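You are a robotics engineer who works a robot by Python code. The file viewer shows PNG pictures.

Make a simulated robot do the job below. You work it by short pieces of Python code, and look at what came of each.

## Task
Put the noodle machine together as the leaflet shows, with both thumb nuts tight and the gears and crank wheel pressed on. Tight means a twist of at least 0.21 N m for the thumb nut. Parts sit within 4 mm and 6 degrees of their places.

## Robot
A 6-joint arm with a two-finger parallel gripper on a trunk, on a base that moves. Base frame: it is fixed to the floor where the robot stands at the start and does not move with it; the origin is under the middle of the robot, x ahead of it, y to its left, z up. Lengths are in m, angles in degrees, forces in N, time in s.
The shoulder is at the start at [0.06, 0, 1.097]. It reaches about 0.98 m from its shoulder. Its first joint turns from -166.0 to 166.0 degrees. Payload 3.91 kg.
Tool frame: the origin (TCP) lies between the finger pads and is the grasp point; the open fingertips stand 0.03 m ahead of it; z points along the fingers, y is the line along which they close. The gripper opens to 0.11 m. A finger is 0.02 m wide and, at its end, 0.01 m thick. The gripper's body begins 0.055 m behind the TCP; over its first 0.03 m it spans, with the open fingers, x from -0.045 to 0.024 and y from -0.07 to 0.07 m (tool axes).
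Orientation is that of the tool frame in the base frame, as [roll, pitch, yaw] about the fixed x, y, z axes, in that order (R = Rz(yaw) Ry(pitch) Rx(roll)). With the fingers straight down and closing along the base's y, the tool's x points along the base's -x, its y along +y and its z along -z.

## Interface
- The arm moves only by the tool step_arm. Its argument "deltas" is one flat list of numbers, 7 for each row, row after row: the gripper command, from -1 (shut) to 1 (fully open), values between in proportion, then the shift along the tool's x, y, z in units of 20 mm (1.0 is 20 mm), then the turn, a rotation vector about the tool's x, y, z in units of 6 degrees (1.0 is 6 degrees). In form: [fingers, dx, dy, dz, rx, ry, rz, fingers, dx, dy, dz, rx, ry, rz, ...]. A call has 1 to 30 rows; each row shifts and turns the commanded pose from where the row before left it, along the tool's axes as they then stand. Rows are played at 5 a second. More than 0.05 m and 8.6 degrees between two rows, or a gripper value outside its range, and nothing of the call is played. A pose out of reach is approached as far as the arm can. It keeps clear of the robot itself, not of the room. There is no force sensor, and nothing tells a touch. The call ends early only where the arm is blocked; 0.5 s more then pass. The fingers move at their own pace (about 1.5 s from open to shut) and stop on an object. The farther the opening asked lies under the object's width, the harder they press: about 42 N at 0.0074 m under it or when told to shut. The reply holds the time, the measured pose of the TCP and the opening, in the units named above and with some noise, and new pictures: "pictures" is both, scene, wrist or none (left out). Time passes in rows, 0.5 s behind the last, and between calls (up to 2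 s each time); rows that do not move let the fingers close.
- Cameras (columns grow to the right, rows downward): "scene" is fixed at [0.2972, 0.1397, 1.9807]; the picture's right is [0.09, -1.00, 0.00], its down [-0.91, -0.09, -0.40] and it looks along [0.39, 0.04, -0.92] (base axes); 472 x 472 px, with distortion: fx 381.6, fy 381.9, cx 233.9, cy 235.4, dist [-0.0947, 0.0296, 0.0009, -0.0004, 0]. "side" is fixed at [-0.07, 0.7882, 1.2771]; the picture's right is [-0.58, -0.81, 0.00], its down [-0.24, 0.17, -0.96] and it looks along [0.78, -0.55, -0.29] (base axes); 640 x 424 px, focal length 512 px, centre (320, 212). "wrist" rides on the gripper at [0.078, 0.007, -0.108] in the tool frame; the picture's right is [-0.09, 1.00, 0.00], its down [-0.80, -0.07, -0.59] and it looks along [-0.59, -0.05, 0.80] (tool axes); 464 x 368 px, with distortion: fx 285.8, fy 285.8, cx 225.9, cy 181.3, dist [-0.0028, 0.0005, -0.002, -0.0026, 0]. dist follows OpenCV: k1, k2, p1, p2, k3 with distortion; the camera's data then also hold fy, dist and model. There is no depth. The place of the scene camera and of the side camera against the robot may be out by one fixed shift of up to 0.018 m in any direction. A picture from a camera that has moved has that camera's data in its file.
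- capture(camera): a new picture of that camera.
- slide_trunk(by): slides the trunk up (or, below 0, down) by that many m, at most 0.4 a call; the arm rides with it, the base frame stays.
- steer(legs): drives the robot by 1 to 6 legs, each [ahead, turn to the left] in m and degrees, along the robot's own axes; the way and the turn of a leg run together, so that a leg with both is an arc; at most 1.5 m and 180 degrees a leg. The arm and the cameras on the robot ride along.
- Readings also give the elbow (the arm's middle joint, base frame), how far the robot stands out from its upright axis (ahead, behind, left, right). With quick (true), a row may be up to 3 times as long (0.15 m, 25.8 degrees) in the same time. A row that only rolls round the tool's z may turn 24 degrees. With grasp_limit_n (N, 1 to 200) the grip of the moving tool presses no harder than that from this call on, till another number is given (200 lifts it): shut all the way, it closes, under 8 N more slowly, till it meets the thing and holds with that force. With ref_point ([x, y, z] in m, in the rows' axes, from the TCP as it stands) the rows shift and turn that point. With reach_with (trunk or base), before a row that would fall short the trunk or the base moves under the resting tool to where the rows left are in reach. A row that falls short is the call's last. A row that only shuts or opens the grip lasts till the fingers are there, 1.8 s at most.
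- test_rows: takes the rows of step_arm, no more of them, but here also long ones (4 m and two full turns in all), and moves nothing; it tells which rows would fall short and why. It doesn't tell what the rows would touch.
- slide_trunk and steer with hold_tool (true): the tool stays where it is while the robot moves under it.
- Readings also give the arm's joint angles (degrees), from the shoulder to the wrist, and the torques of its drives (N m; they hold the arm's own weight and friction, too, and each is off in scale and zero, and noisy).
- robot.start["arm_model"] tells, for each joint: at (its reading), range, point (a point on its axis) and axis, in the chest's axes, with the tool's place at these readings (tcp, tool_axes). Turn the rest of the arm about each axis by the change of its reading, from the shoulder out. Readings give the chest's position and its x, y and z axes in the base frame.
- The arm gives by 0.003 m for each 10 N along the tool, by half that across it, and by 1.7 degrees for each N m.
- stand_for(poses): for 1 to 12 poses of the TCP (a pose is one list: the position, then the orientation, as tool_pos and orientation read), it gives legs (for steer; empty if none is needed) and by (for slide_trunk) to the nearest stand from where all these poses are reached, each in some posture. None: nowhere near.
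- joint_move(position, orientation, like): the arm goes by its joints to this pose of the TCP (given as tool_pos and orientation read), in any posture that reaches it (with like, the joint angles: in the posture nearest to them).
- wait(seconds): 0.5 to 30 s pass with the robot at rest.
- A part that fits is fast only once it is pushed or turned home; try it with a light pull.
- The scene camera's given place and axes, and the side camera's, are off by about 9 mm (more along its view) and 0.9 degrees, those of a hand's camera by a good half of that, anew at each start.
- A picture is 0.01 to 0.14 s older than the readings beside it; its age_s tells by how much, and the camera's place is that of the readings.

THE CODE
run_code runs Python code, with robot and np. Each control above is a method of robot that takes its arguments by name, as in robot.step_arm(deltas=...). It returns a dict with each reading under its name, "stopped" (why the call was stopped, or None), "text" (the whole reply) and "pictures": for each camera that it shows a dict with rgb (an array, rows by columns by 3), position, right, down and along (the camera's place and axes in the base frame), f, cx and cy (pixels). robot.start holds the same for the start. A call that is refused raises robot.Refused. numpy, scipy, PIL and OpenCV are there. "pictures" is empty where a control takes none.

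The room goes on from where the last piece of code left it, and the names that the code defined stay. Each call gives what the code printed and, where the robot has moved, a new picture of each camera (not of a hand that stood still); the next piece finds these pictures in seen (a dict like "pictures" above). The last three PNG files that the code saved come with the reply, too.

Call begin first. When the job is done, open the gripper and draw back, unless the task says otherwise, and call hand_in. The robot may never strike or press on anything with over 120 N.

Request:
begin()

```text
The code runs in /workdir/runs/start0.
t: 0.0
tool_pos: [0.4519, -0.1989, 1.2165]
orientation: [180.0, 0.0, -180.0]
width: 0.1097
joint angles: [26.8, 5.2, 0.0, 101.6, 0.0, 73.2, -26.8]
joint torques: [0.18, -12.64, 0.1, -8.33, -0.12, -0.01, 0.03]
elbow: [0.1252, -0.0325, 1.4916]
trunk travel left (down, up): [-0.522, 0.088]
robot x, y, heading: [-0.0012, -0.0005, 0.1]
stands out: [0.504, 0.26, 0.263, 0.268]
chest position: [0.0004, 0.0004, 1.0964]
chest axes: [[1.0, 0.0, -0.0001], [0.0, 1.0, 0.0], [0.0001, 0.0, 1.0]]
at 0 s; pictures: scene, wrist, side
```

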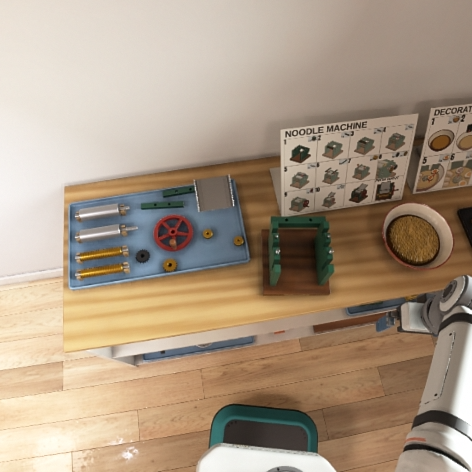

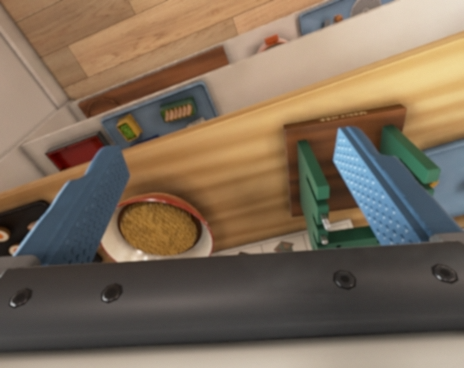

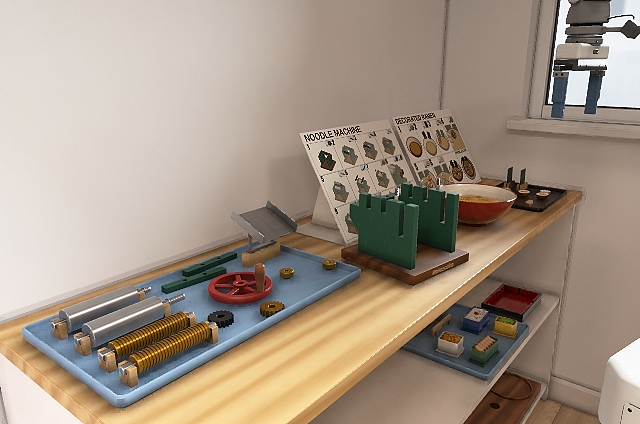

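```python
import numpy as np, cv2, os
from PIL import Image
print(os.getcwd())
s=robot.start
for k,v in s.items():
    if k not in('pictures',): print(k, v)
for k,p in s['pictures'].items():
    print(k,{a:b for a,b in p.items() if a!='rgb'}, p['rgb'].shape)
def up(rgb,box,sc,name):
    im=Image.fromarray(np.asarray(rgb).astype(np.uint8)).crop(box)
    im=im.resize((int(im.width*sc),int(im.height*sc)),Image.BICUBIC); im.save(name)
up(s['pictures']['scene']['rgb'],(260,100,440,230),6,'a.png')
up(s['pictures']['scene']['rgb'],(50,160,350,310),4,'b.png')
up(s['pictures']['side']['rgb'],(0,100,520,424),2.4,'c.png')
```

```text
/workdir/runs/start0
stopped None
text t: 0.0
tool_pos: [0.4519, -0.1989, 1.2165]
orientation: [180.0, 0.0, -180.0]
width: 0.1097
joint angles: [26.8, 5.2, 0.0, 101.6, 0.0, 73.2, -26.8]
joint torques: [0.18, -12.64, 0.1, -8.33, -0.12, -0.01, 0.03]
elbow: [0.1252, -0.0325, 1.4916]
trunk travel left (down, up): [-0.522, 0.088]
robot x, y, heading: [-0.0012, -0.0005, 0.1]
stands out: [0.504, 0.26, 0.263, 0.268]
chest position: [0.0004, 0.0004, 1.0964]
chest axes: [[1.0, 0.0, -0.0001], [0.0, 1.0, 0.0], [0.0001, 0.0, 1.0]]
t 0.0
tool_pos [0.4519, -0.1989, 1.2165]
orientation [180.0, 0.0, -180.0]
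width 0.1097
joint angles [26.8, 5.2, 0.0, 101.6, 0.0, 73.2, -26.8]
joint torques [0.18, -12.64, 0.1, -8.33, -0.12, -0.01, 0.03]
elbow [0.1252, -0.0325, 1.4916]
trunk travel left (down, up) [-0.522, 0.088]
robot x, y, heading [-0.0012, -0.0005, 0.1]
stands out [0.504, 0.26, 0.263, 0.268]
chest position [0.0004, 0.0004, 1.0964]
chest axes [[1.0, 0.0, -0.0001], [0.0, 1.0, 0.0], [0.0001, 0.0, 1.0]]
arm_model {'at': [26.84, 5.21, 0.0, 101.61, 0.0, 73.18, -26.84], 'range': [[-164.0, 164.0], [-84.0, 118.0], [0.0, 0.0], [2.0, 147.0], [-164.0, 164.0], [-115.0, 115.0], [-172.0, 172.0]], 'point': [[0.0599, 0.0, -0.1598], [0.0599, 0.0, 0.0002], [0.0696, -0.0049, 0.1197], [0.1259, -0.0334, 0.3951], [0.2368, -0.0895, 0.397], [0.4517, -0.1983, 0.3242], [0.4517, -0.1983, 0.2542]], 'axis': [[0.0001, 0.0, -1.0], [0.4515, 0.8922, 0.0], [0.0, 0.0, 0.0], [0.4515, 0.8922, 0.0], [0.8541, -0.4322, -0.2893], [0.4515, 0.8923, 0.0], [0.0, -0.0001, -1.0]], 'slides': [False, False, False, False, False, False, False], 'tcp': [0.4517, -0.1983, 0.1192], 'tool_axes': [[-1.0, 0.0, 0.0], [0.0, 1.0, -0.0001], [0.0, -0.0001, -1.0]]}
scene {'position': array([0.2972, 0.1397, 1.9807]), 'right': array([ 0.0929, -0.9957,  0.    ]), 'down': array([-0.914 , -0.0853, -0.3966]), 'along': array([ 0.3949,  0.0368, -0.918 ]), 'f': 381.6, 'cx': 233.9, 'cy': 235.4, 'fy': 381.9, 'dist': array([-0.0947,  0.0296,  0.0009, -0.0004,  0.    ]), 'model': 'radial', 'age_s': 0.11} (472, 472, 3)
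wrist {'position': array([ 0.3743, -0.1919,  1.3242]), 'right': array([ 0.0878,  0.9961, -0.0025]), 'down': array([ 0.8019, -0.0692,  0.5935]), 'along': array([ 0.591 , -0.0541, -0.8049]), 'f': 285.8, 'cx': 225.9, 'cy': 181.3, 'fy': 285.8, 'dist': array([-0.0028,  0.0005, -0.002 , -0.0026,  0.    ]), 'model': 'radial', 'age_s': 0.086} (368, 464, 3)
side {'position': array([-0.07  ,  0.7882,  1.2771]), 'right': array([-0.5795, -0.815 ,  0.    ]), 'down': array([-0.2384,  0.1695, -0.9563]), 'along': array([ 0.7793, -0.5542, -0.2925]), 'f': 511.6, 'cx': 320.0, 'cy': 212.0, 'age_s': 0.078} (424, 640, 3)
at 0 s; pictures: a.png, b.png, c.png
```

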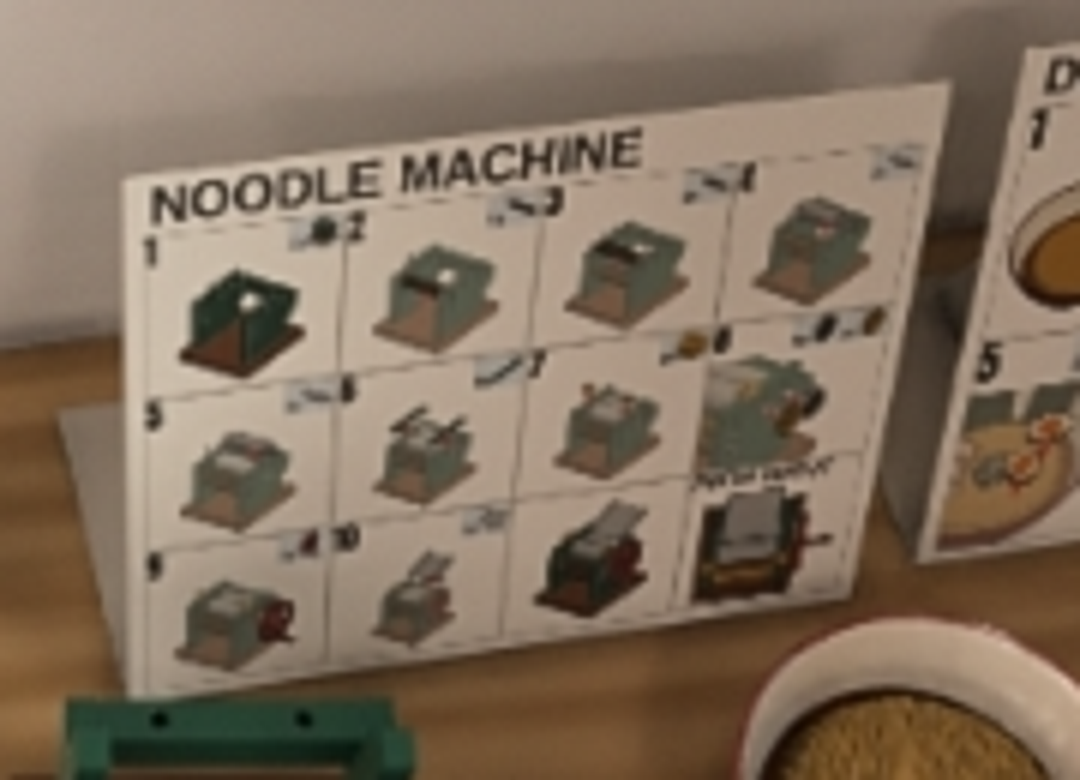

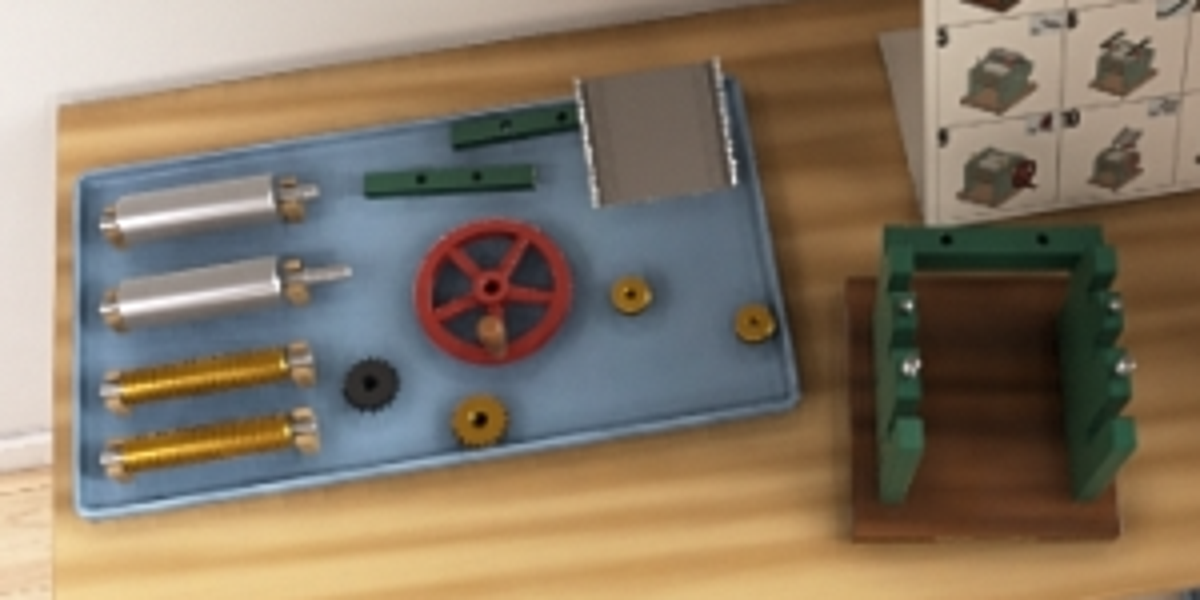

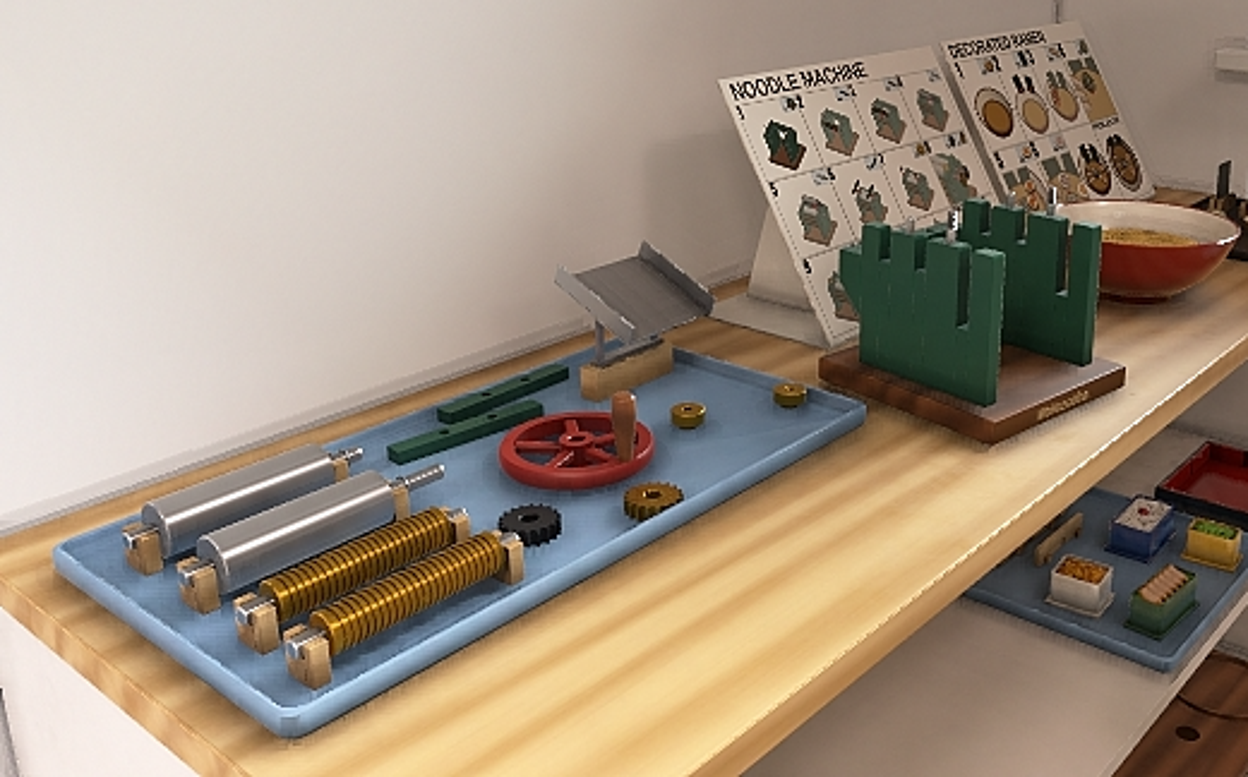

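```python
from scipy.spatial.transform import Rotation as Rot
import json, time
def Rm(o): return Rot.from_euler('xyz',o,degrees=True).as_matrix()
def eul(R): return Rot.from_matrix(R).as_euler('xyz',degrees=True)
def KD(p):
    K=np.array([[p['f'],0,p['cx']],[0,p.get('fy',p['f']),p['cy']],[0,0,1.]])
    D=np.array(p.get('dist',np.zeros(5)),float)
    return K,D
def camR(p):
    M=np.array([p['right'],p['down'],p['along']],float).T
    u,_,vt=np.linalg.svd(M); return u@vt
def ray(p,uv):
    K,D=KD(p)
    n=cv2.undistortPoints(np.array([[uv]],float),K,D)[0,0]
    d=camR(p)@np.array([n[0],n[1],1]); return np.array(p['position'],float),d/np.linalg.norm(d)
def onz(p,uv,z):
    o,d=ray(p,uv); return o+d*(z-o[2])/d[2]
def proj(p,X):
    K,D=KD(p); X=np.atleast_2d(np.array(X,float))
    c=(X-np.array(p['position']))@camR(p)
    return cv2.projectPoints(c,np.zeros(3),np.zeros(3),K,D)[0][:,0]
def tri(obs):
    A=np.zeros((3,3));b=np.zeros(3);rs=[]
    for p,uv in obs:
        o,d=ray(p,uv);M=np.eye(3)-np.outer(d,d);A+=M;b+=M@o;rs.append((o,M))
    X=np.linalg.solve(A,b)
    return X,[float(np.linalg.norm(M@(X-o))) for o,M in rs]
np.set_printoptions(precision=4,suppress=True,linewidth=160)
S0=s['pictures']['scene'];D0=s['pictures']['side']
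def sb(x,y): return (50+x/4-0.375,160+y/4-0.375)
def sc(x,y): return (x/2.4-0.3,100+y/2.4-0.3)
pts={'nut1':((631,293),(688,409)),'nut2':((755,322),(790,389)),'gearblk':((370,382),(531,517)),'gearY':((479,418),(654,494)),
'hub':((492,286),(577,438)),'studL':((911,366),(954,212)),'studR':((1126,366),(1053,190)),'baseFL':((853,535),(990,425)),'baseFR':((1120,533),(1125,368)),
'trayFL':((80,517),(287,715)),'tblcorner':((60,105),(0,560)),'long shaft':((352,271),(443,470))}
for k,(a,b) in pts.items():
    print(k,*tri([(S0,sb(*a)),(D0,sc(*b))]))
print('leaf',tri([(S0,(281,129.5)),(D0,sc(718,79))]),tri([(S0,(418,113.5)),(D0,sc(931,46))]),tri([(S0,(282,216)),(D0,sc(832,347))]))
```

```text
nut1 [0.7849 0.2702 0.8448] [0.0024276002971434373, 0.0024276002971436203]
nut2 [0.77   0.1685 0.8438] [0.0013143308638792978, 0.00131433086387906]
gearblk [0.6879 0.4668 0.8441] [0.004239104762193691, 0.004239104762193603]
gearY [0.6663 0.3755 0.8442] [0.00386524679192343, 0.0038652467919231717]
hub [0.778  0.3823 0.8499] [0.003049687230627463, 0.0030496872306277215]
studL [0.679  0.0571 1.0128] [0.0009141875821302816, 0.0009141875821304262]
studR [ 0.6957 -0.0897  1.0087] [0.0027329056998784905, 0.0027329056998783327]
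baseFL [0.6022 0.0795 0.8458] [8.322707601370588e-05, 8.322707601357598e-05]
baseFR [ 0.6236 -0.1245  0.8437] [0.0013943375396329237, 0.0013943375396332327]
trayFL [0.5562 0.6736 0.8449] [0.003686767020425567, 0.0036867670204258126]
tblcorner [0.9282 0.7963 0.8114] [0.01539553960918123, 0.015395539609181327]
long shaft [0.7786 0.4972 0.8539] [0.003780546819929334, 0.003780546819929454]
leaf (array([1.0312, 0.0704, 1.0877]), [0.0011178806290414204, 0.001117880629041427]) (array([ 1.1493, -0.3499,  1.0819]), [0.0045749533780103475, 0.004574953378009934]) (array([0.8825, 0.0298, 0.82  ]), [0.000768816946710822, 0.0007688169467107364])
at 0 s; pictures: none, as the robot has not moved
```

```python
class St: pass
st=St(); st.p=np.array([0.4519,-0.1989,1.2165]); st.R=Rm([180,0,-180]); st.g=1.0; st.last=s
def upd(r):
    st.last=r; st.mp=np.array(r['tool_pos']); st.mR=Rm(r['orientation'])
def rep(r=None):
    r=r or st.last
    e=np.array(r['tool_pos'])-st.p; er=np.degrees(Rot.from_matrix(Rm(r['orientation'])@st.R.T).as_rotvec())
    print('t',r['t'],'pos',r['tool_pos'],'ori',r['orientation'],'w',r['width'],'err mm',np.round(e*1000,1),'deg',np.round(er,1),'stop',r['stopped'])
def mkrows(p0,R0,p1,R1,g,v=0.03,w=7.0,n=None):
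    rv=Rot.from_matrix(R0.T@R1).as_rotvec(); ang=np.degrees(np.linalg.norm(rv))
    if n is None: n=max(1,int(np.ceil(np.linalg.norm(p1-p0)/v-1e-9)),int(np.ceil(ang/w-1e-9)))
    rows=[];R=R0.copy();dR=Rot.from_rotvec(rv/n).as_matrix()
    for i in range(n):
        d=R.T@(p1-p0)/n
        rows.append([g,*(d/0.02),*(np.degrees(rv/n)/6)]); R=R@dR
    return rows
def play(rows,pics='none',**kw):
    for i in range(0,len(rows),30):
        ch=rows[i:i+30]
        r=robot.step_arm(deltas=[float(x) for row in ch for x in row],pictures=pics if i+30>=len(rows) else 'none',**kw)
        for row in ch:
            st.p=st.p+st.R@np.array(row[1:4])*0.02; st.R=st.R@Rot.from_rotvec(np.radians(np.array(row[4:7])*6)).as_matrix(); st.g=row[0]
        upd(r)
        if r['stopped']:
            print('STOPPED',r['stopped']); print(r['text']); break
    return r
def goto(p=None,R=None,g=None,v=0.03,w=7.0,n=None,q=False,**kw):
    p=st.p.copy() if p is None else np.array(p,float); R=st.R.copy() if R is None else R; g=st.g if g is None else g
    r=play(mkrows(st.p,st.R,p,R,g,v,w,n),**kw)
    if not q: rep(r)
    return r
def test(p,R):
    rows=mkrows(st.p,st.R,np.array(p,float),R,st.g,0.1,20)
    r=robot.test_rows(deltas=[float(x) for row in rows for x in row]); print(r['text']); return r
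def Rz(a): return Rot.from_euler('z',a,degrees=True).as_matrix()
def Ry(a): return Rot.from_euler('y',a,degrees=True).as_matrix()
def Rx(a): return Rot.from_euler('x',a,degrees=True).as_matrix()
RD=Rm([180,0,-180])
def ori(yaw=0,pitch=0,roll=0): # pitch>0: fingers lean toward +x(after yaw); 
    return Rz(yaw)@Ry(-pitch)@Rx(roll)@RD
W0=s['pictures']['wrist']
camT=RD.T@(W0['position']-st.p); camRT=RD.T@camR(W0); print(camT,camRT)
def cap(c='wrist'):
    r=robot.capture(camera=c); p=r['pictures'][c]; 
    if 'tool_pos' in r: p['tp']=np.array(r['tool_pos']); p['tR']=Rm(r['orientation']); p['w']=r['width']
    p['cp']=st.p.copy(); p['cR']=st.R.copy()
    return p
def show(p,name,sc=2.5,box=None,rot=False):
    im=Image.fromarray(np.asarray(p['rgb']).astype(np.uint8))
    if box: im=im.crop(box)
    im=im.resize((int(im.width*sc),int(im.height*sc)),Image.BICUBIC)
    if rot: im=im.rotate(180)
    im.save(name)
LC=np.array([1.015,-0.16,0.952]); Ln=np.array([-0.834,-0.234,0.5]); Lr=np.array([0.27,-0.963,0]); Lu=np.cross(Ln,Lr); print(Lu)
R1=ori(15.7,35); cp=LC+0.36*Ln; tp=cp-R1@camT; print(tp)
test(tp,R1)
```

```text
[ 0.0776  0.007  -0.1077] [[-0.0878 -0.8019 -0.591 ]
 [ 0.9961 -0.0692 -0.0541]
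 [ 0.0025 -0.5935  0.8049]]
[0.4815 0.135  0.8663]
[ 0.8373 -0.2171  1.0883]
every row is in reach
at 0 s; pictures: scene, wrist, side
```

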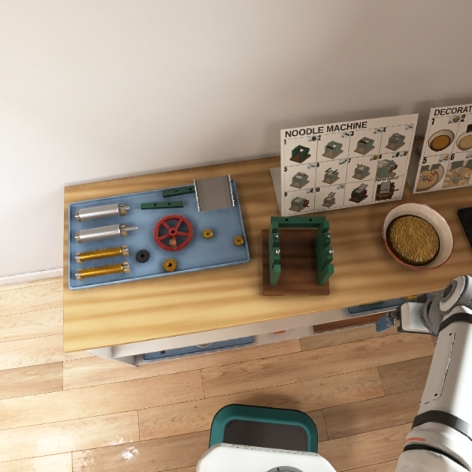

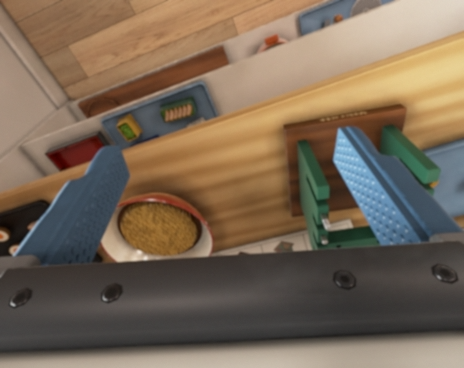

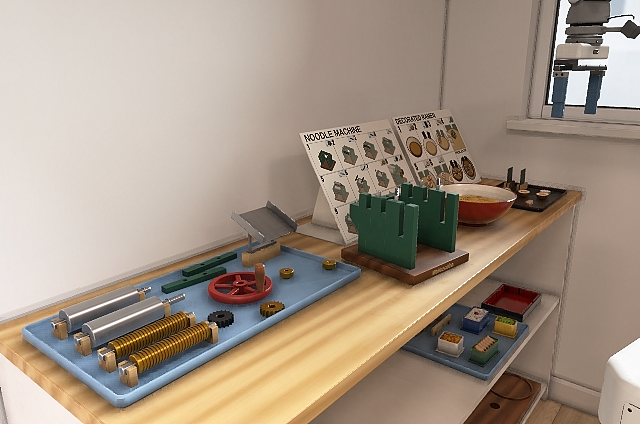

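```python
r=goto(tp+[0,0,0.03],R1)
print(r['text'])
p=cap(); show(p,'a.png',2.5,rot=True)
print({k:v for k,v in p.items() if k!='rgb'})
```

```text
t 3.3 pos [0.8362, -0.2158, 1.1169] ori [180.0, 34.9, -164.3] w 0.1097 err mm [-1.1  1.3 -1.4] deg [-0.   0.1 -0. ] stop None
t: 3.3
tool_pos: [0.8362, -0.2158, 1.1169]
orientation: [180.0, 34.9, -164.3]
width: 0.1097
joint angles: [20.4, 51.8, 0.0, 48.4, 25.0, 53.0, -46.5]
joint torques: [-0.16, -27.36, 0.19, -8.89, 0.35, -0.5, 0.0]
elbow: [0.3777, -0.1169, 1.3134]
joints allow a turn about the tool's z of: [220.0, -120.0]
trunk travel left (down, up): [-0.522, 0.088]
robot x, y, heading: [-0.0012, -0.0005, 0.1]
stands out: [0.879, 0.26, 0.263, 0.306]
chest position: [0.0003, 0.0006, 1.0964]
chest axes: [[1.0, 0.0, 0.0], [0.0, 1.0, -0.0002], [0.0, 0.0002, 1.0]]
{'position': array([ 0.714 , -0.2426,  1.1628]), 'right': array([-0.1998,  0.9785,  0.0495]), 'down': array([0.3223, 0.0179, 0.9464]), 'along': array([ 0.9253,  0.2051, -0.319 ]), 'f': 285.8, 'cx': 225.9, 'cy': 181.3, 'fy': 285.8, 'dist': array([-0.0028,  0.0005, -0.002 , -0.0026,  0.    ]), 'model': 'radial', 'age_s': 0.099, 'cp': array([ 0.8373, -0.2171,  1.1183]), 'cR': array([[-0.7886, -0.2706,  0.5522],
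       [-0.2217,  0.9627,  0.1552],
       [-0.5736, -0.    , -0.8192]])}
at 3 s; pictures: scene, wrist, side, a.png
```

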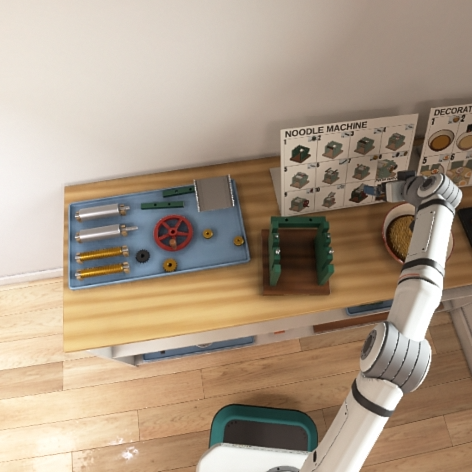

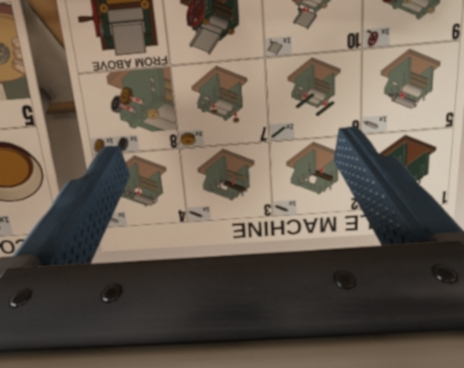

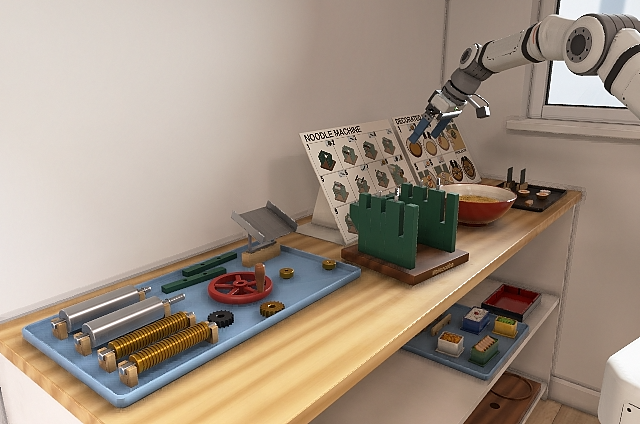

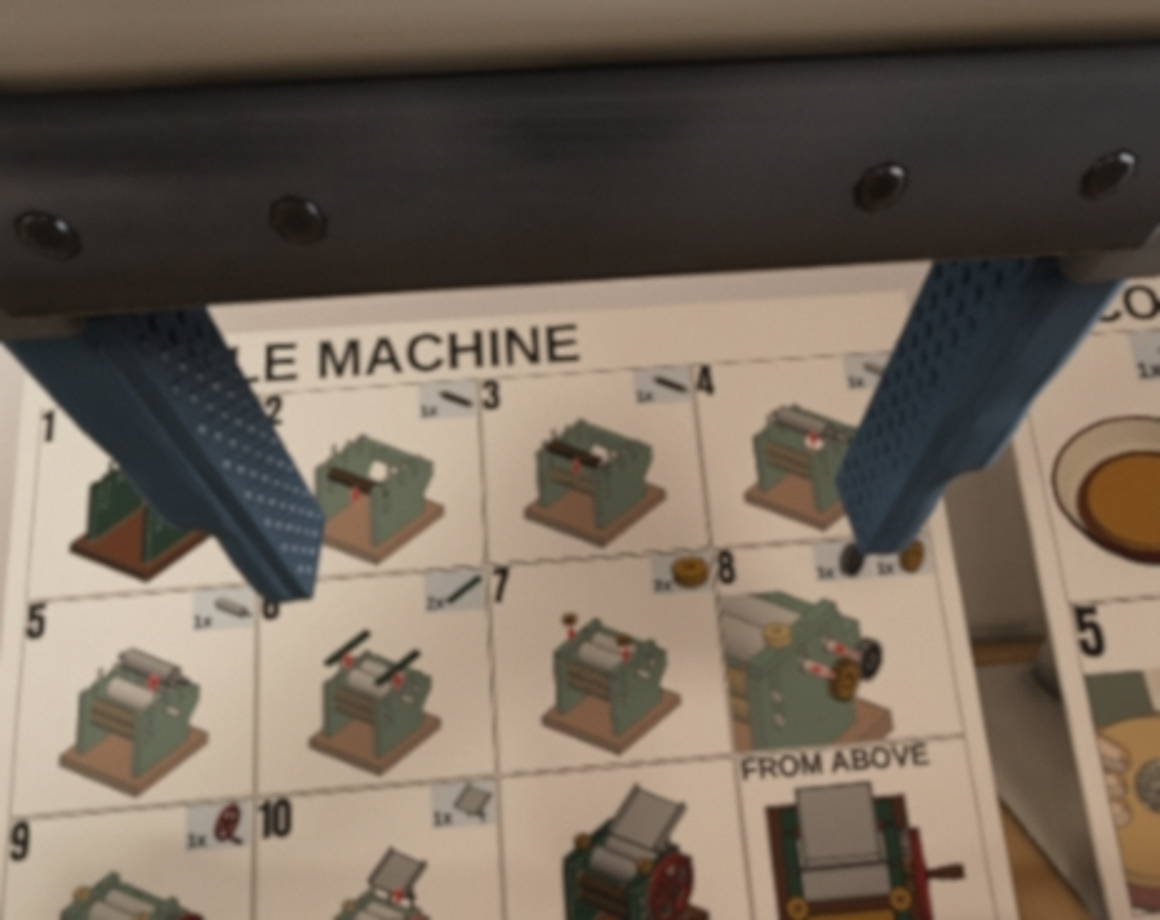

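```python
L1=p
print('bowl',tri([(S0,(417,236)),(D0,(470,193))]), onz(S0,(383,236),0.9),onz(S0,(453,236),0.9))
r=goto(st.p+0.12*Lr*-1+np.array([0.0,0,0.0]),ori(5,30))
L2=cap(); show(L2,'a.png',2.5); show(L1,'b.png',2.5)
```

```text
bowl (array([ 0.823 , -0.385 ,  0.9011]), [0.011348291264421653, 0.011348291264421653]) [ 0.8036 -0.2816  0.9   ] [ 0.8252 -0.5107  0.9   ]
t 4.8 pos [0.8032, -0.1005, 1.1183] ori [-180.0, 29.9, -175.0] w 0.1097 err mm [-1.7  1.   0. ] deg [-0.   0.1 -0. ] stop None
at 5 s; pictures: scene, wrist, side, a.png, b.png
```

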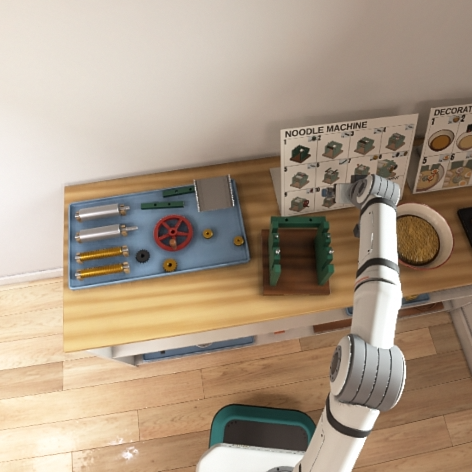

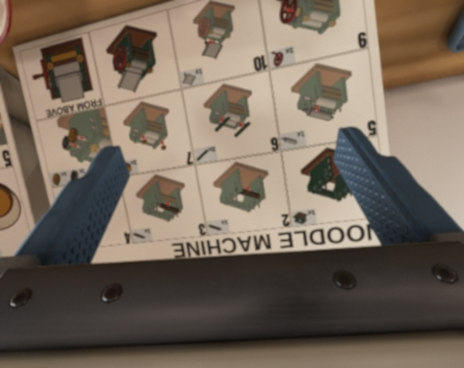

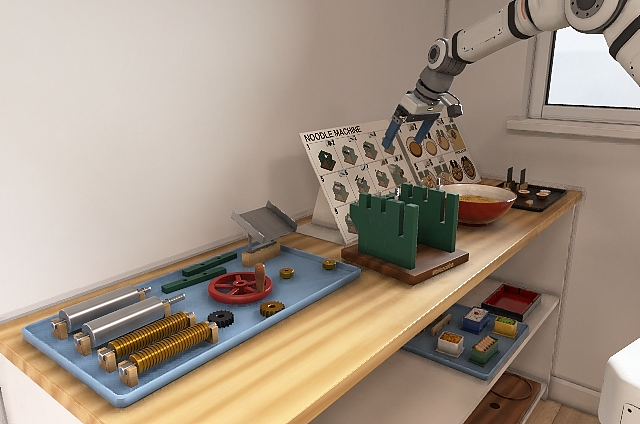

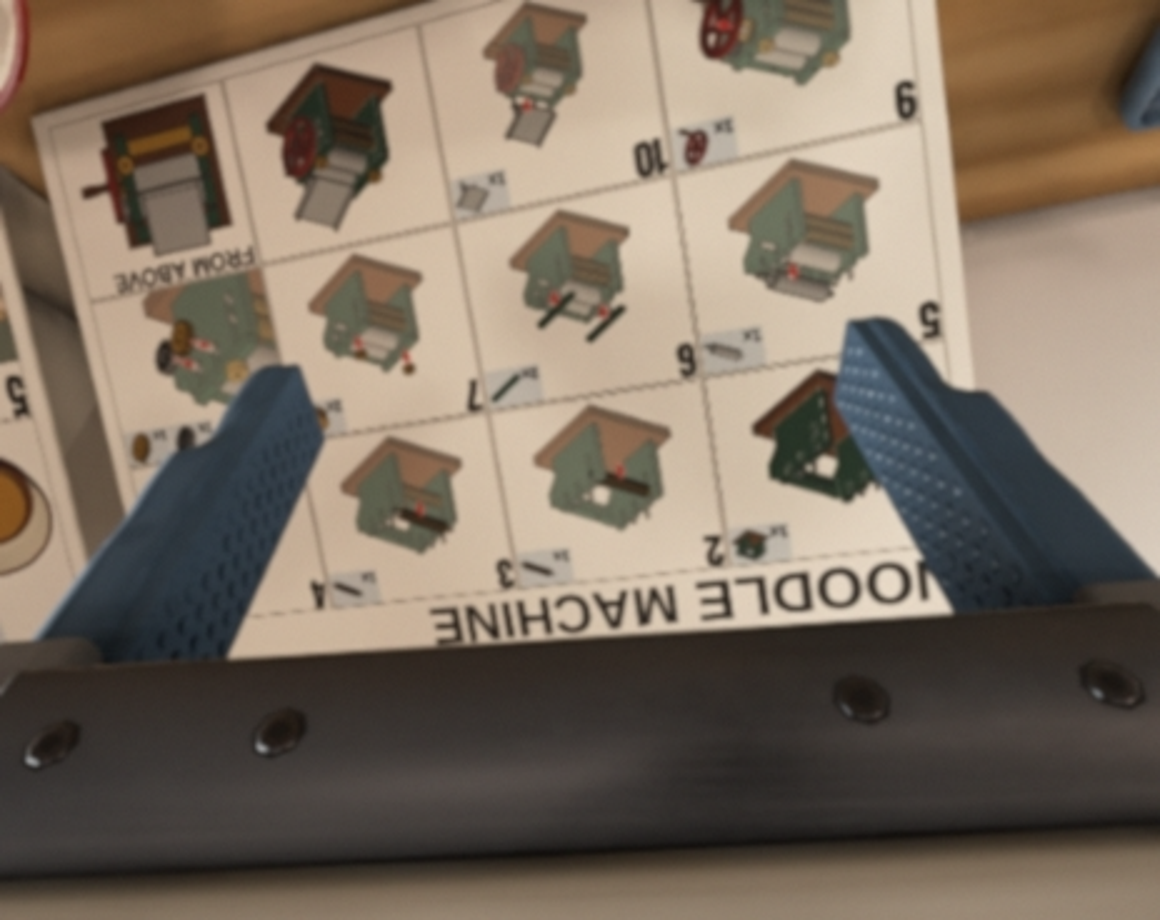

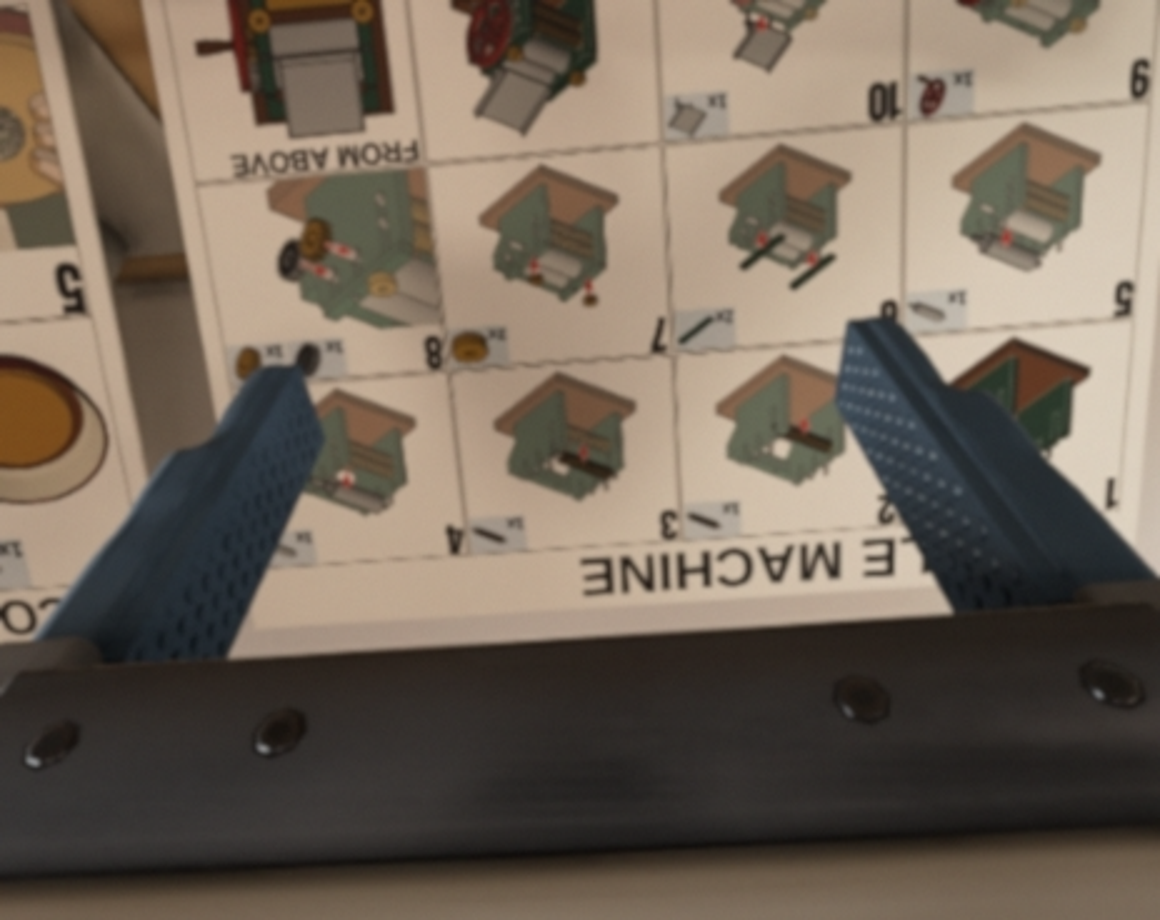

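```python
def u25(x,y,sc=2.5): return ((x+.5)/sc-.5,(y+.5)/sc-.5)
G={(1,2):((905,125),(672,176)),(2,2):((664,143),(454,223)),(3,2):((426,164),(261,266)),(4,2):((196,185),(91,301)),(0,2):((1150,100),(919,124)),
(2,1):((673,357),(488,412)),(2,0):((686,541),(517,588)),(3,0):((469,555),(331,608))}
X={}
for k,(a,b) in G.items():
    X[k],e=tri([(L1,u25(*a)),(L2,u25(*b))]); print(k,X[k],np.round(e,4))
A=np.array([[1,k[0],k[1]] for k in X]);B=np.array(list(X.values()))
M=np.linalg.lstsq(A,B,rcond=None)[0]; print(M, np.linalg.norm(M[1:],axis=1), A@M-B)
LO=M[0];Lr=M[1]/np.linalg.norm(M[1]);Lu=-M[2]/np.linalg.norm(M[2]);Ln=np.cross(Lr,Lu);Ln/=np.linalg.norm(Ln);print(Ln); LM=M
```

```text
(1, 2) [ 0.9144 -0.0463  0.945 ] [0.0019 0.0019]
(2, 2) [ 0.9409 -0.1426  0.9437] [0.0018 0.0018]
(3, 2) [ 0.9689 -0.2404  0.9427] [0.0019 0.0019]
(4, 2) [ 0.9968 -0.3384  0.9412] [0.0029 0.0029]
(0, 2) [0.8884 0.0492 0.9448] [0.0006 0.0006]
(2, 1) [ 0.984  -0.1311  1.0202] [0.0028 0.0028]
(2, 0) [ 1.0178 -0.1206  1.0964] [0.0026 0.0026]
(3, 0) [ 1.0495 -0.217   1.0955] [0.0027 0.0027]
[[ 0.9661  0.0737  1.0984]
 [ 0.0273 -0.0969 -0.001 ]
 [-0.0393 -0.0117 -0.0765]] [0.1007 0.0868] [[ 0.0005 -0.0004 -0.0006]
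 [ 0.0013 -0.001  -0.0002]
 [ 0.0005 -0.0002 -0.0001]
 [-0.0001  0.001   0.0004]
 [-0.0009  0.001   0.0006]
 [-0.0026 -0.0008 -0.0002]
 [ 0.0029  0.0005  0.0001]
 [-0.0016 -0.0001  0.    ]]
[-0.8473 -0.2432  0.4721]
at 5 s; pictures: none, as the robot has not moved
```

```python
def lp(c,r): return LM[0]+c*LM[1]+r*LM[2]
def leafpose(c,r,pitch=38,yaw=15.7,clear=0.025):
    T=lp(c+.5,r+.5); R=ori(yaw,pitch)
    d=R@camRT@np.array([0.02,(110-181.3)/285.8,1]); d/=np.linalg.norm(d)
    for dist in np.arange(0.15,0.4,0.002):
        tp=T-d*dist-R@camT
        tips=[tp+R@np.array([sx*0.01,sy*0.065,0.03]) for sx in(-1,1) for sy in(-1,1)]
        if min((t-LM[0])@Ln for t in tips)>clear: break
    return tp,R,T-d*dist,dist
def rect(p,c,r,px=560,m=0.04):
    h=int(px*0.862)
    u,v=np.meshgrid(np.linspace(c-m,c+1+m,px),np.linspace(r-m,r+1+m,h))
    X=LM[0]+u.reshape(-1,1)*LM[1]+v.reshape(-1,1)*LM[2]
    uv=proj(p,X).reshape(h,px,2).astype(np.float32)
    im=cv2.remap(np.asarray(p['rgb']).astype(np.uint8),uv[...,0],uv[...,1],cv2.INTER_CUBIC).astype(np.float32)
    return im
def avgcap(n=4,c='wrist'):
    ps=[cap(c) for i in range(n)]; p=dict(ps[-1]); p['rgb']=np.mean([np.asarray(q['rgb'],float) for q in ps],0).round().astype(np.uint8)
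    for k in('position','right','down','along'): p[k]=np.mean([q[k] for q in ps],0)
    return p
def enh(im,sig=4,amt=1.0):
    im=im.astype(np.float32); b=cv2.GaussianBlur(im,(0,0),sig); im=im+amt*(im-b)
    w=np.percentile(im.reshape(-1,3),85,axis=0); im=np.clip(im/w*0.95,0,1)**0.8
    return (im*255).astype(np.uint8)
LP={}
for c,r in [(0,0),(1,0),(2,0),(3,0),(3,1),(2,1),(1,1),(0,1)]:
    tp,R,cp,d=leafpose(c,r,38 if r==0 else 32); print(c,r,tp,cp,d)
```

```text
0 0 [0.9265 0.0059 1.1154] [ 0.8019 -0.0219  1.1525] 0.18800000000000003
1 0 [ 0.9538 -0.091   1.1145] [ 0.8292 -0.1188  1.1516] 0.18800000000000003
2 0 [ 0.9811 -0.188   1.1135] [ 0.8565 -0.2157  1.1506] 0.18800000000000003
3 0 [ 1.0084 -0.2849  1.1126] [ 0.8838 -0.3126  1.1497] 0.18800000000000003
3 1 [ 0.9734 -0.2954  1.0407] [ 0.8532 -0.3219  1.0909] 0.19000000000000003
2 1 [ 0.9461 -0.1985  1.0417] [ 0.8259 -0.225   1.0919] 0.19000000000000003
1 1 [ 0.9188 -0.1016  1.0426] [ 0.7986 -0.1281  1.0928] 0.19000000000000003
0 1 [ 0.8915 -0.0046  1.0436] [ 0.7713 -0.0312  1.0938] 0.19000000000000003
at 5 s; pictures: none, as the robot has not moved
```

```python
for c,r in [(0,0),(3,0),(3,1)]:
    tp,R,cp,d=leafpose(c,r,38 if r==0 else 32); test(tp,R)
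for c in range(4):
    for pt in (15,25,35): print(c,pt,*[x for i,x in enumerate(leafpose(c,2,pt)) if i!=1])
print(onz(S0,(64,351),0.82),onz(S0,(440,290),0.82))
```

```text
every row is in reach
would fall short: row 2, 3 (row 2: the arm is stretched; short by 0.061 m and 3.0 degrees; no clear posture reaches the last pose from here; it does with the base 0.3 m ahead and 0.0 to the left; with reach_with the robot looks for a place from which the rows are in reach)
would fall short: row 2, 3 (row 2: the arm is stretched; short by 0.044 m and 2.0 degrees; no clear posture reaches the last pose from here; it does with the base 0.2 m ahead and 0.0 to the left; with reach_with the robot looks for a place from which the rows are in reach)
0 15 [ 0.8635 -0.013   0.9832] [ 0.7626 -0.0341  1.0671] 0.20200000000000004
0 25 [ 0.8553 -0.0154  0.9745] [ 0.7418 -0.04    1.0393] 0.19600000000000004
0 35 [ 0.8492 -0.0172  0.9653] [ 0.7267 -0.0444  1.009 ] 0.19000000000000003
1 15 [ 0.8908 -0.1099  0.9822] [ 0.7899 -0.131   1.0662] 0.20200000000000004
1 25 [ 0.8826 -0.1124  0.9736] [ 0.7691 -0.137   1.0384] 0.19600000000000004
1 35 [ 0.8765 -0.1142  0.9644] [ 0.754  -0.1413  1.0081] 0.19000000000000003
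2 15 [ 0.9181 -0.2069  0.9813] [ 0.8172 -0.228   1.0652] 0.20200000000000004
2 25 [ 0.9098 -0.2093  0.9726] [ 0.7964 -0.2339  1.0374] 0.19600000000000004
2 35 [ 0.9038 -0.2111  0.9634] [ 0.7813 -0.2383  1.0071] 0.19000000000000003
3 15 [ 0.9454 -0.3038  0.9803] [ 0.8445 -0.3249  1.0643] 0.20200000000000004
3 25 [ 0.9371 -0.3062  0.9717] [ 0.8237 -0.3308  1.0365] 0.19600000000000004
3 35 [ 0.9311 -0.308   0.9625] [ 0.8085 -0.3352  1.0062] 0.19000000000000003
[0.374  0.6581 0.82  ] [ 0.6686 -0.4896  0.82  ]
at 5 s; pictures: scene, wrist, side
```

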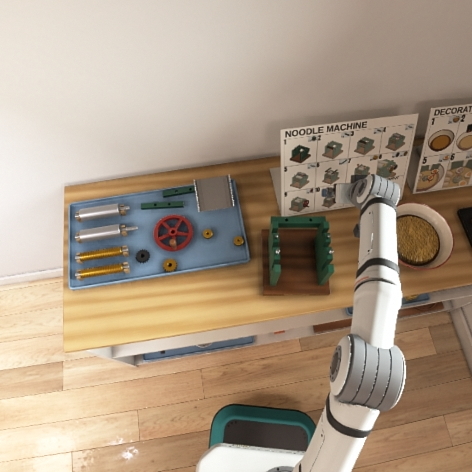

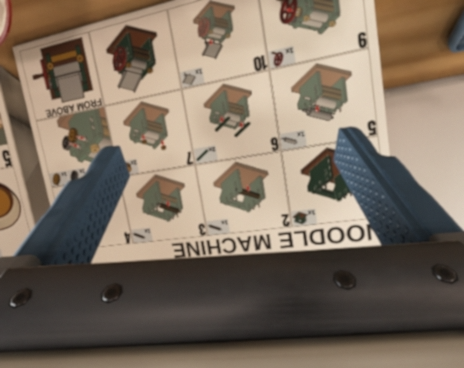

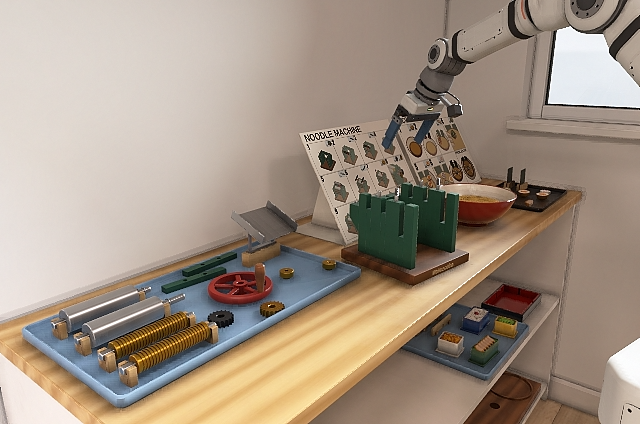

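```python
r=robot.steer(legs=[[0.12,0]],hold_tool=True); print(r['text']); upd(r)
def sync(r=None,n=1):
    r=r or st.last
    st.p=np.array(r['tool_pos'],float); st.R=Rm(r['orientation'])
sync(r)
for i in range(5):
    r=goto(n=1)
```

```text
t: 7.7
tool_pos: [0.8045, -0.098, 1.1183]
orientation: [179.9, 29.9, -174.9]
width: 0.1097
joint angles: [11.6, 23.6, 0.0, 96.3, 15.5, 32.2, -27.8]
joint torques: [-0.44, -18.62, 0.02, -8.49, -0.03, -0.45, 0.11]
elbow: [0.3677, -0.0394, 1.449]
trunk travel left (down, up): [-0.522, 0.088]
robot x, y, heading: [0.1196, -0.0015, 0.1]
stands out: [0.714, 0.26, 0.263, 0.263]
chest position: [0.1191, 0.0005, 1.0972]
chest axes: [[1.0, 0.0001, -0.0001], [-0.0001, 1.0, 0.0], [0.0001, 0.0, 1.0]]
t 8.0 pos [0.8047, -0.0978, 1.1183] ori [179.9, 29.8, -174.9] w 0.1097 err mm [0.2 0.2 0. ] deg [-0.   0.1 -0. ] stop None
t 8.3 pos [0.8048, -0.0978, 1.1183] ori [179.9, 29.8, -174.9] w 0.1097 err mm [0.3 0.2 0. ] deg [-0.   0.1 -0. ] stop None
t 8.6 pos [0.8048, -0.0978, 1.1183] ori [179.9, 29.8, -174.9] w 0.1097 err mm [0.3 0.2 0. ] deg [-0.   0.1 -0. ] stop None
t 8.9 pos [0.8047, -0.0978, 1.1183] ori [179.9, 29.8, -174.9] w 0.1097 err mm [0.2 0.2 0. ] deg [-0.   0.1 -0. ] stop None
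t 9.2 pos [0.8047, -0.0978, 1.1183] ori [179.9, 29.8, -174.9] w 0.1097 err mm [0.2 0.2 0. ] deg [-0.   0.1 -0. ] stop None
at 9 s; pictures: scene, wrist, side
```

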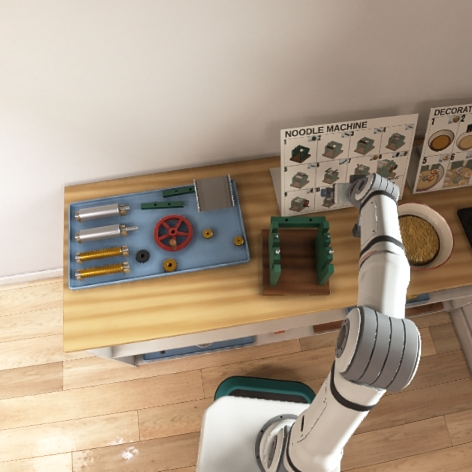

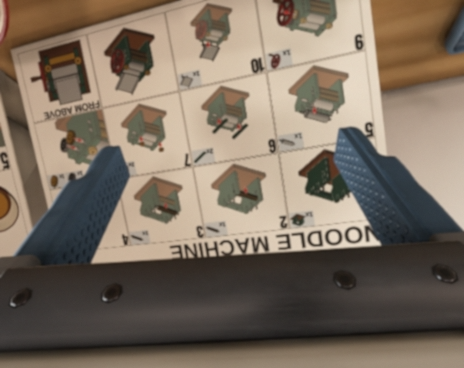

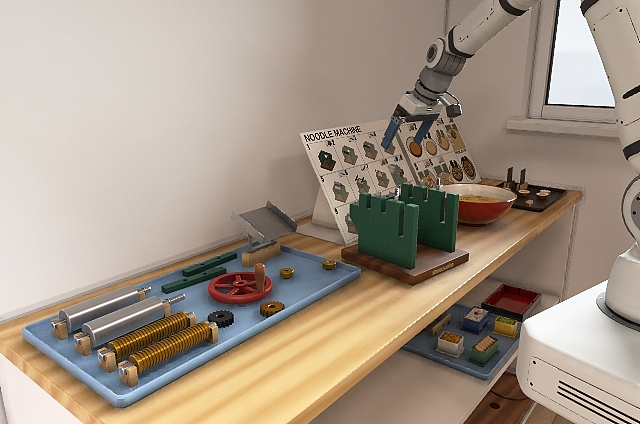

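```python
sync()
for c,r_ in [(0,0),(1,0),(2,0),(3,0),(3,1),(2,1),(1,1),(0,1)]:
    tp,R,cp,d=leafpose(c,r_,38 if r_==0 else 32)
    r=goto(tp,R)
    if r['stopped']: break
    LP[c,r_]=avgcap(4)
def sheet(keys,name):
    ims=[enh(rect(LP[k],*k,px=640)) for k in keys]
    Image.fromarray(np.vstack([np.hstack(ims[:2]),np.hstack(ims[2:])])).save(name)
sheet([(0,0),(1,0),(2,0),(3,0)],'a.png'); sheet([(0,1),(1,1),(2,1),(3,1)],'b.png')
```

```text
t 11.0 pos [0.9238, 0.0054, 1.1131] ori [180.0, 38.1, -164.4] w 0.1097 err mm [-2.7 -0.5 -2.3] deg [ 0.  -0.1 -0.1] stop None
t 12.3 pos [0.9542, -0.0926, 1.1127] ori [179.9, 38.1, -164.4] w 0.1097 err mm [ 0.4 -1.6 -1.8] deg [ 0.1 -0.1 -0. ] stop None
t 13.6 pos [0.9804, -0.188, 1.1137] ori [180.0, 38.1, -164.4] w 0.1097 err mm [-0.7 -0.   0.2] deg [ 0.  -0.1 -0.1] stop None
t 14.8 pos [0.9967, -0.2503, 1.1137] ori [180.0, 38.1, -164.4] w 0.1097 err mm [-11.7  34.6   1.1] deg [ 0.  -0.1 -0.1] stop None
t 16.1 pos [0.9619, -0.2612, 1.0403] ori [179.8, 31.9, -164.2] w 0.1097 err mm [-11.5  34.2  -0.4] deg [0.1 0.1 0.2] stop None
t 17.5 pos [0.9339, -0.1628, 1.0433] ori [180.0, 32.1, -164.4] w 0.1097 err mm [-12.2  35.7   1.6] deg [ 0.  -0.1 -0.1] stop None
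t 18.8 pos [0.9055, -0.0668, 1.0429] ori [180.0, 32.1, -164.4] w 0.1097 err mm [-13.3  34.8   0.3] deg [ 0.  -0.1 -0.1] stop None
t 20.0 pos [0.8821, 0.0316, 1.043] ori [180.0, 32.1, -164.4] w 0.1097 err mm [-9.4 36.2 -0.6] deg [ 0.  -0.1 -0.1] stop None
at 20 s; pictures: scene, wrist, side, a.png, b.png
```

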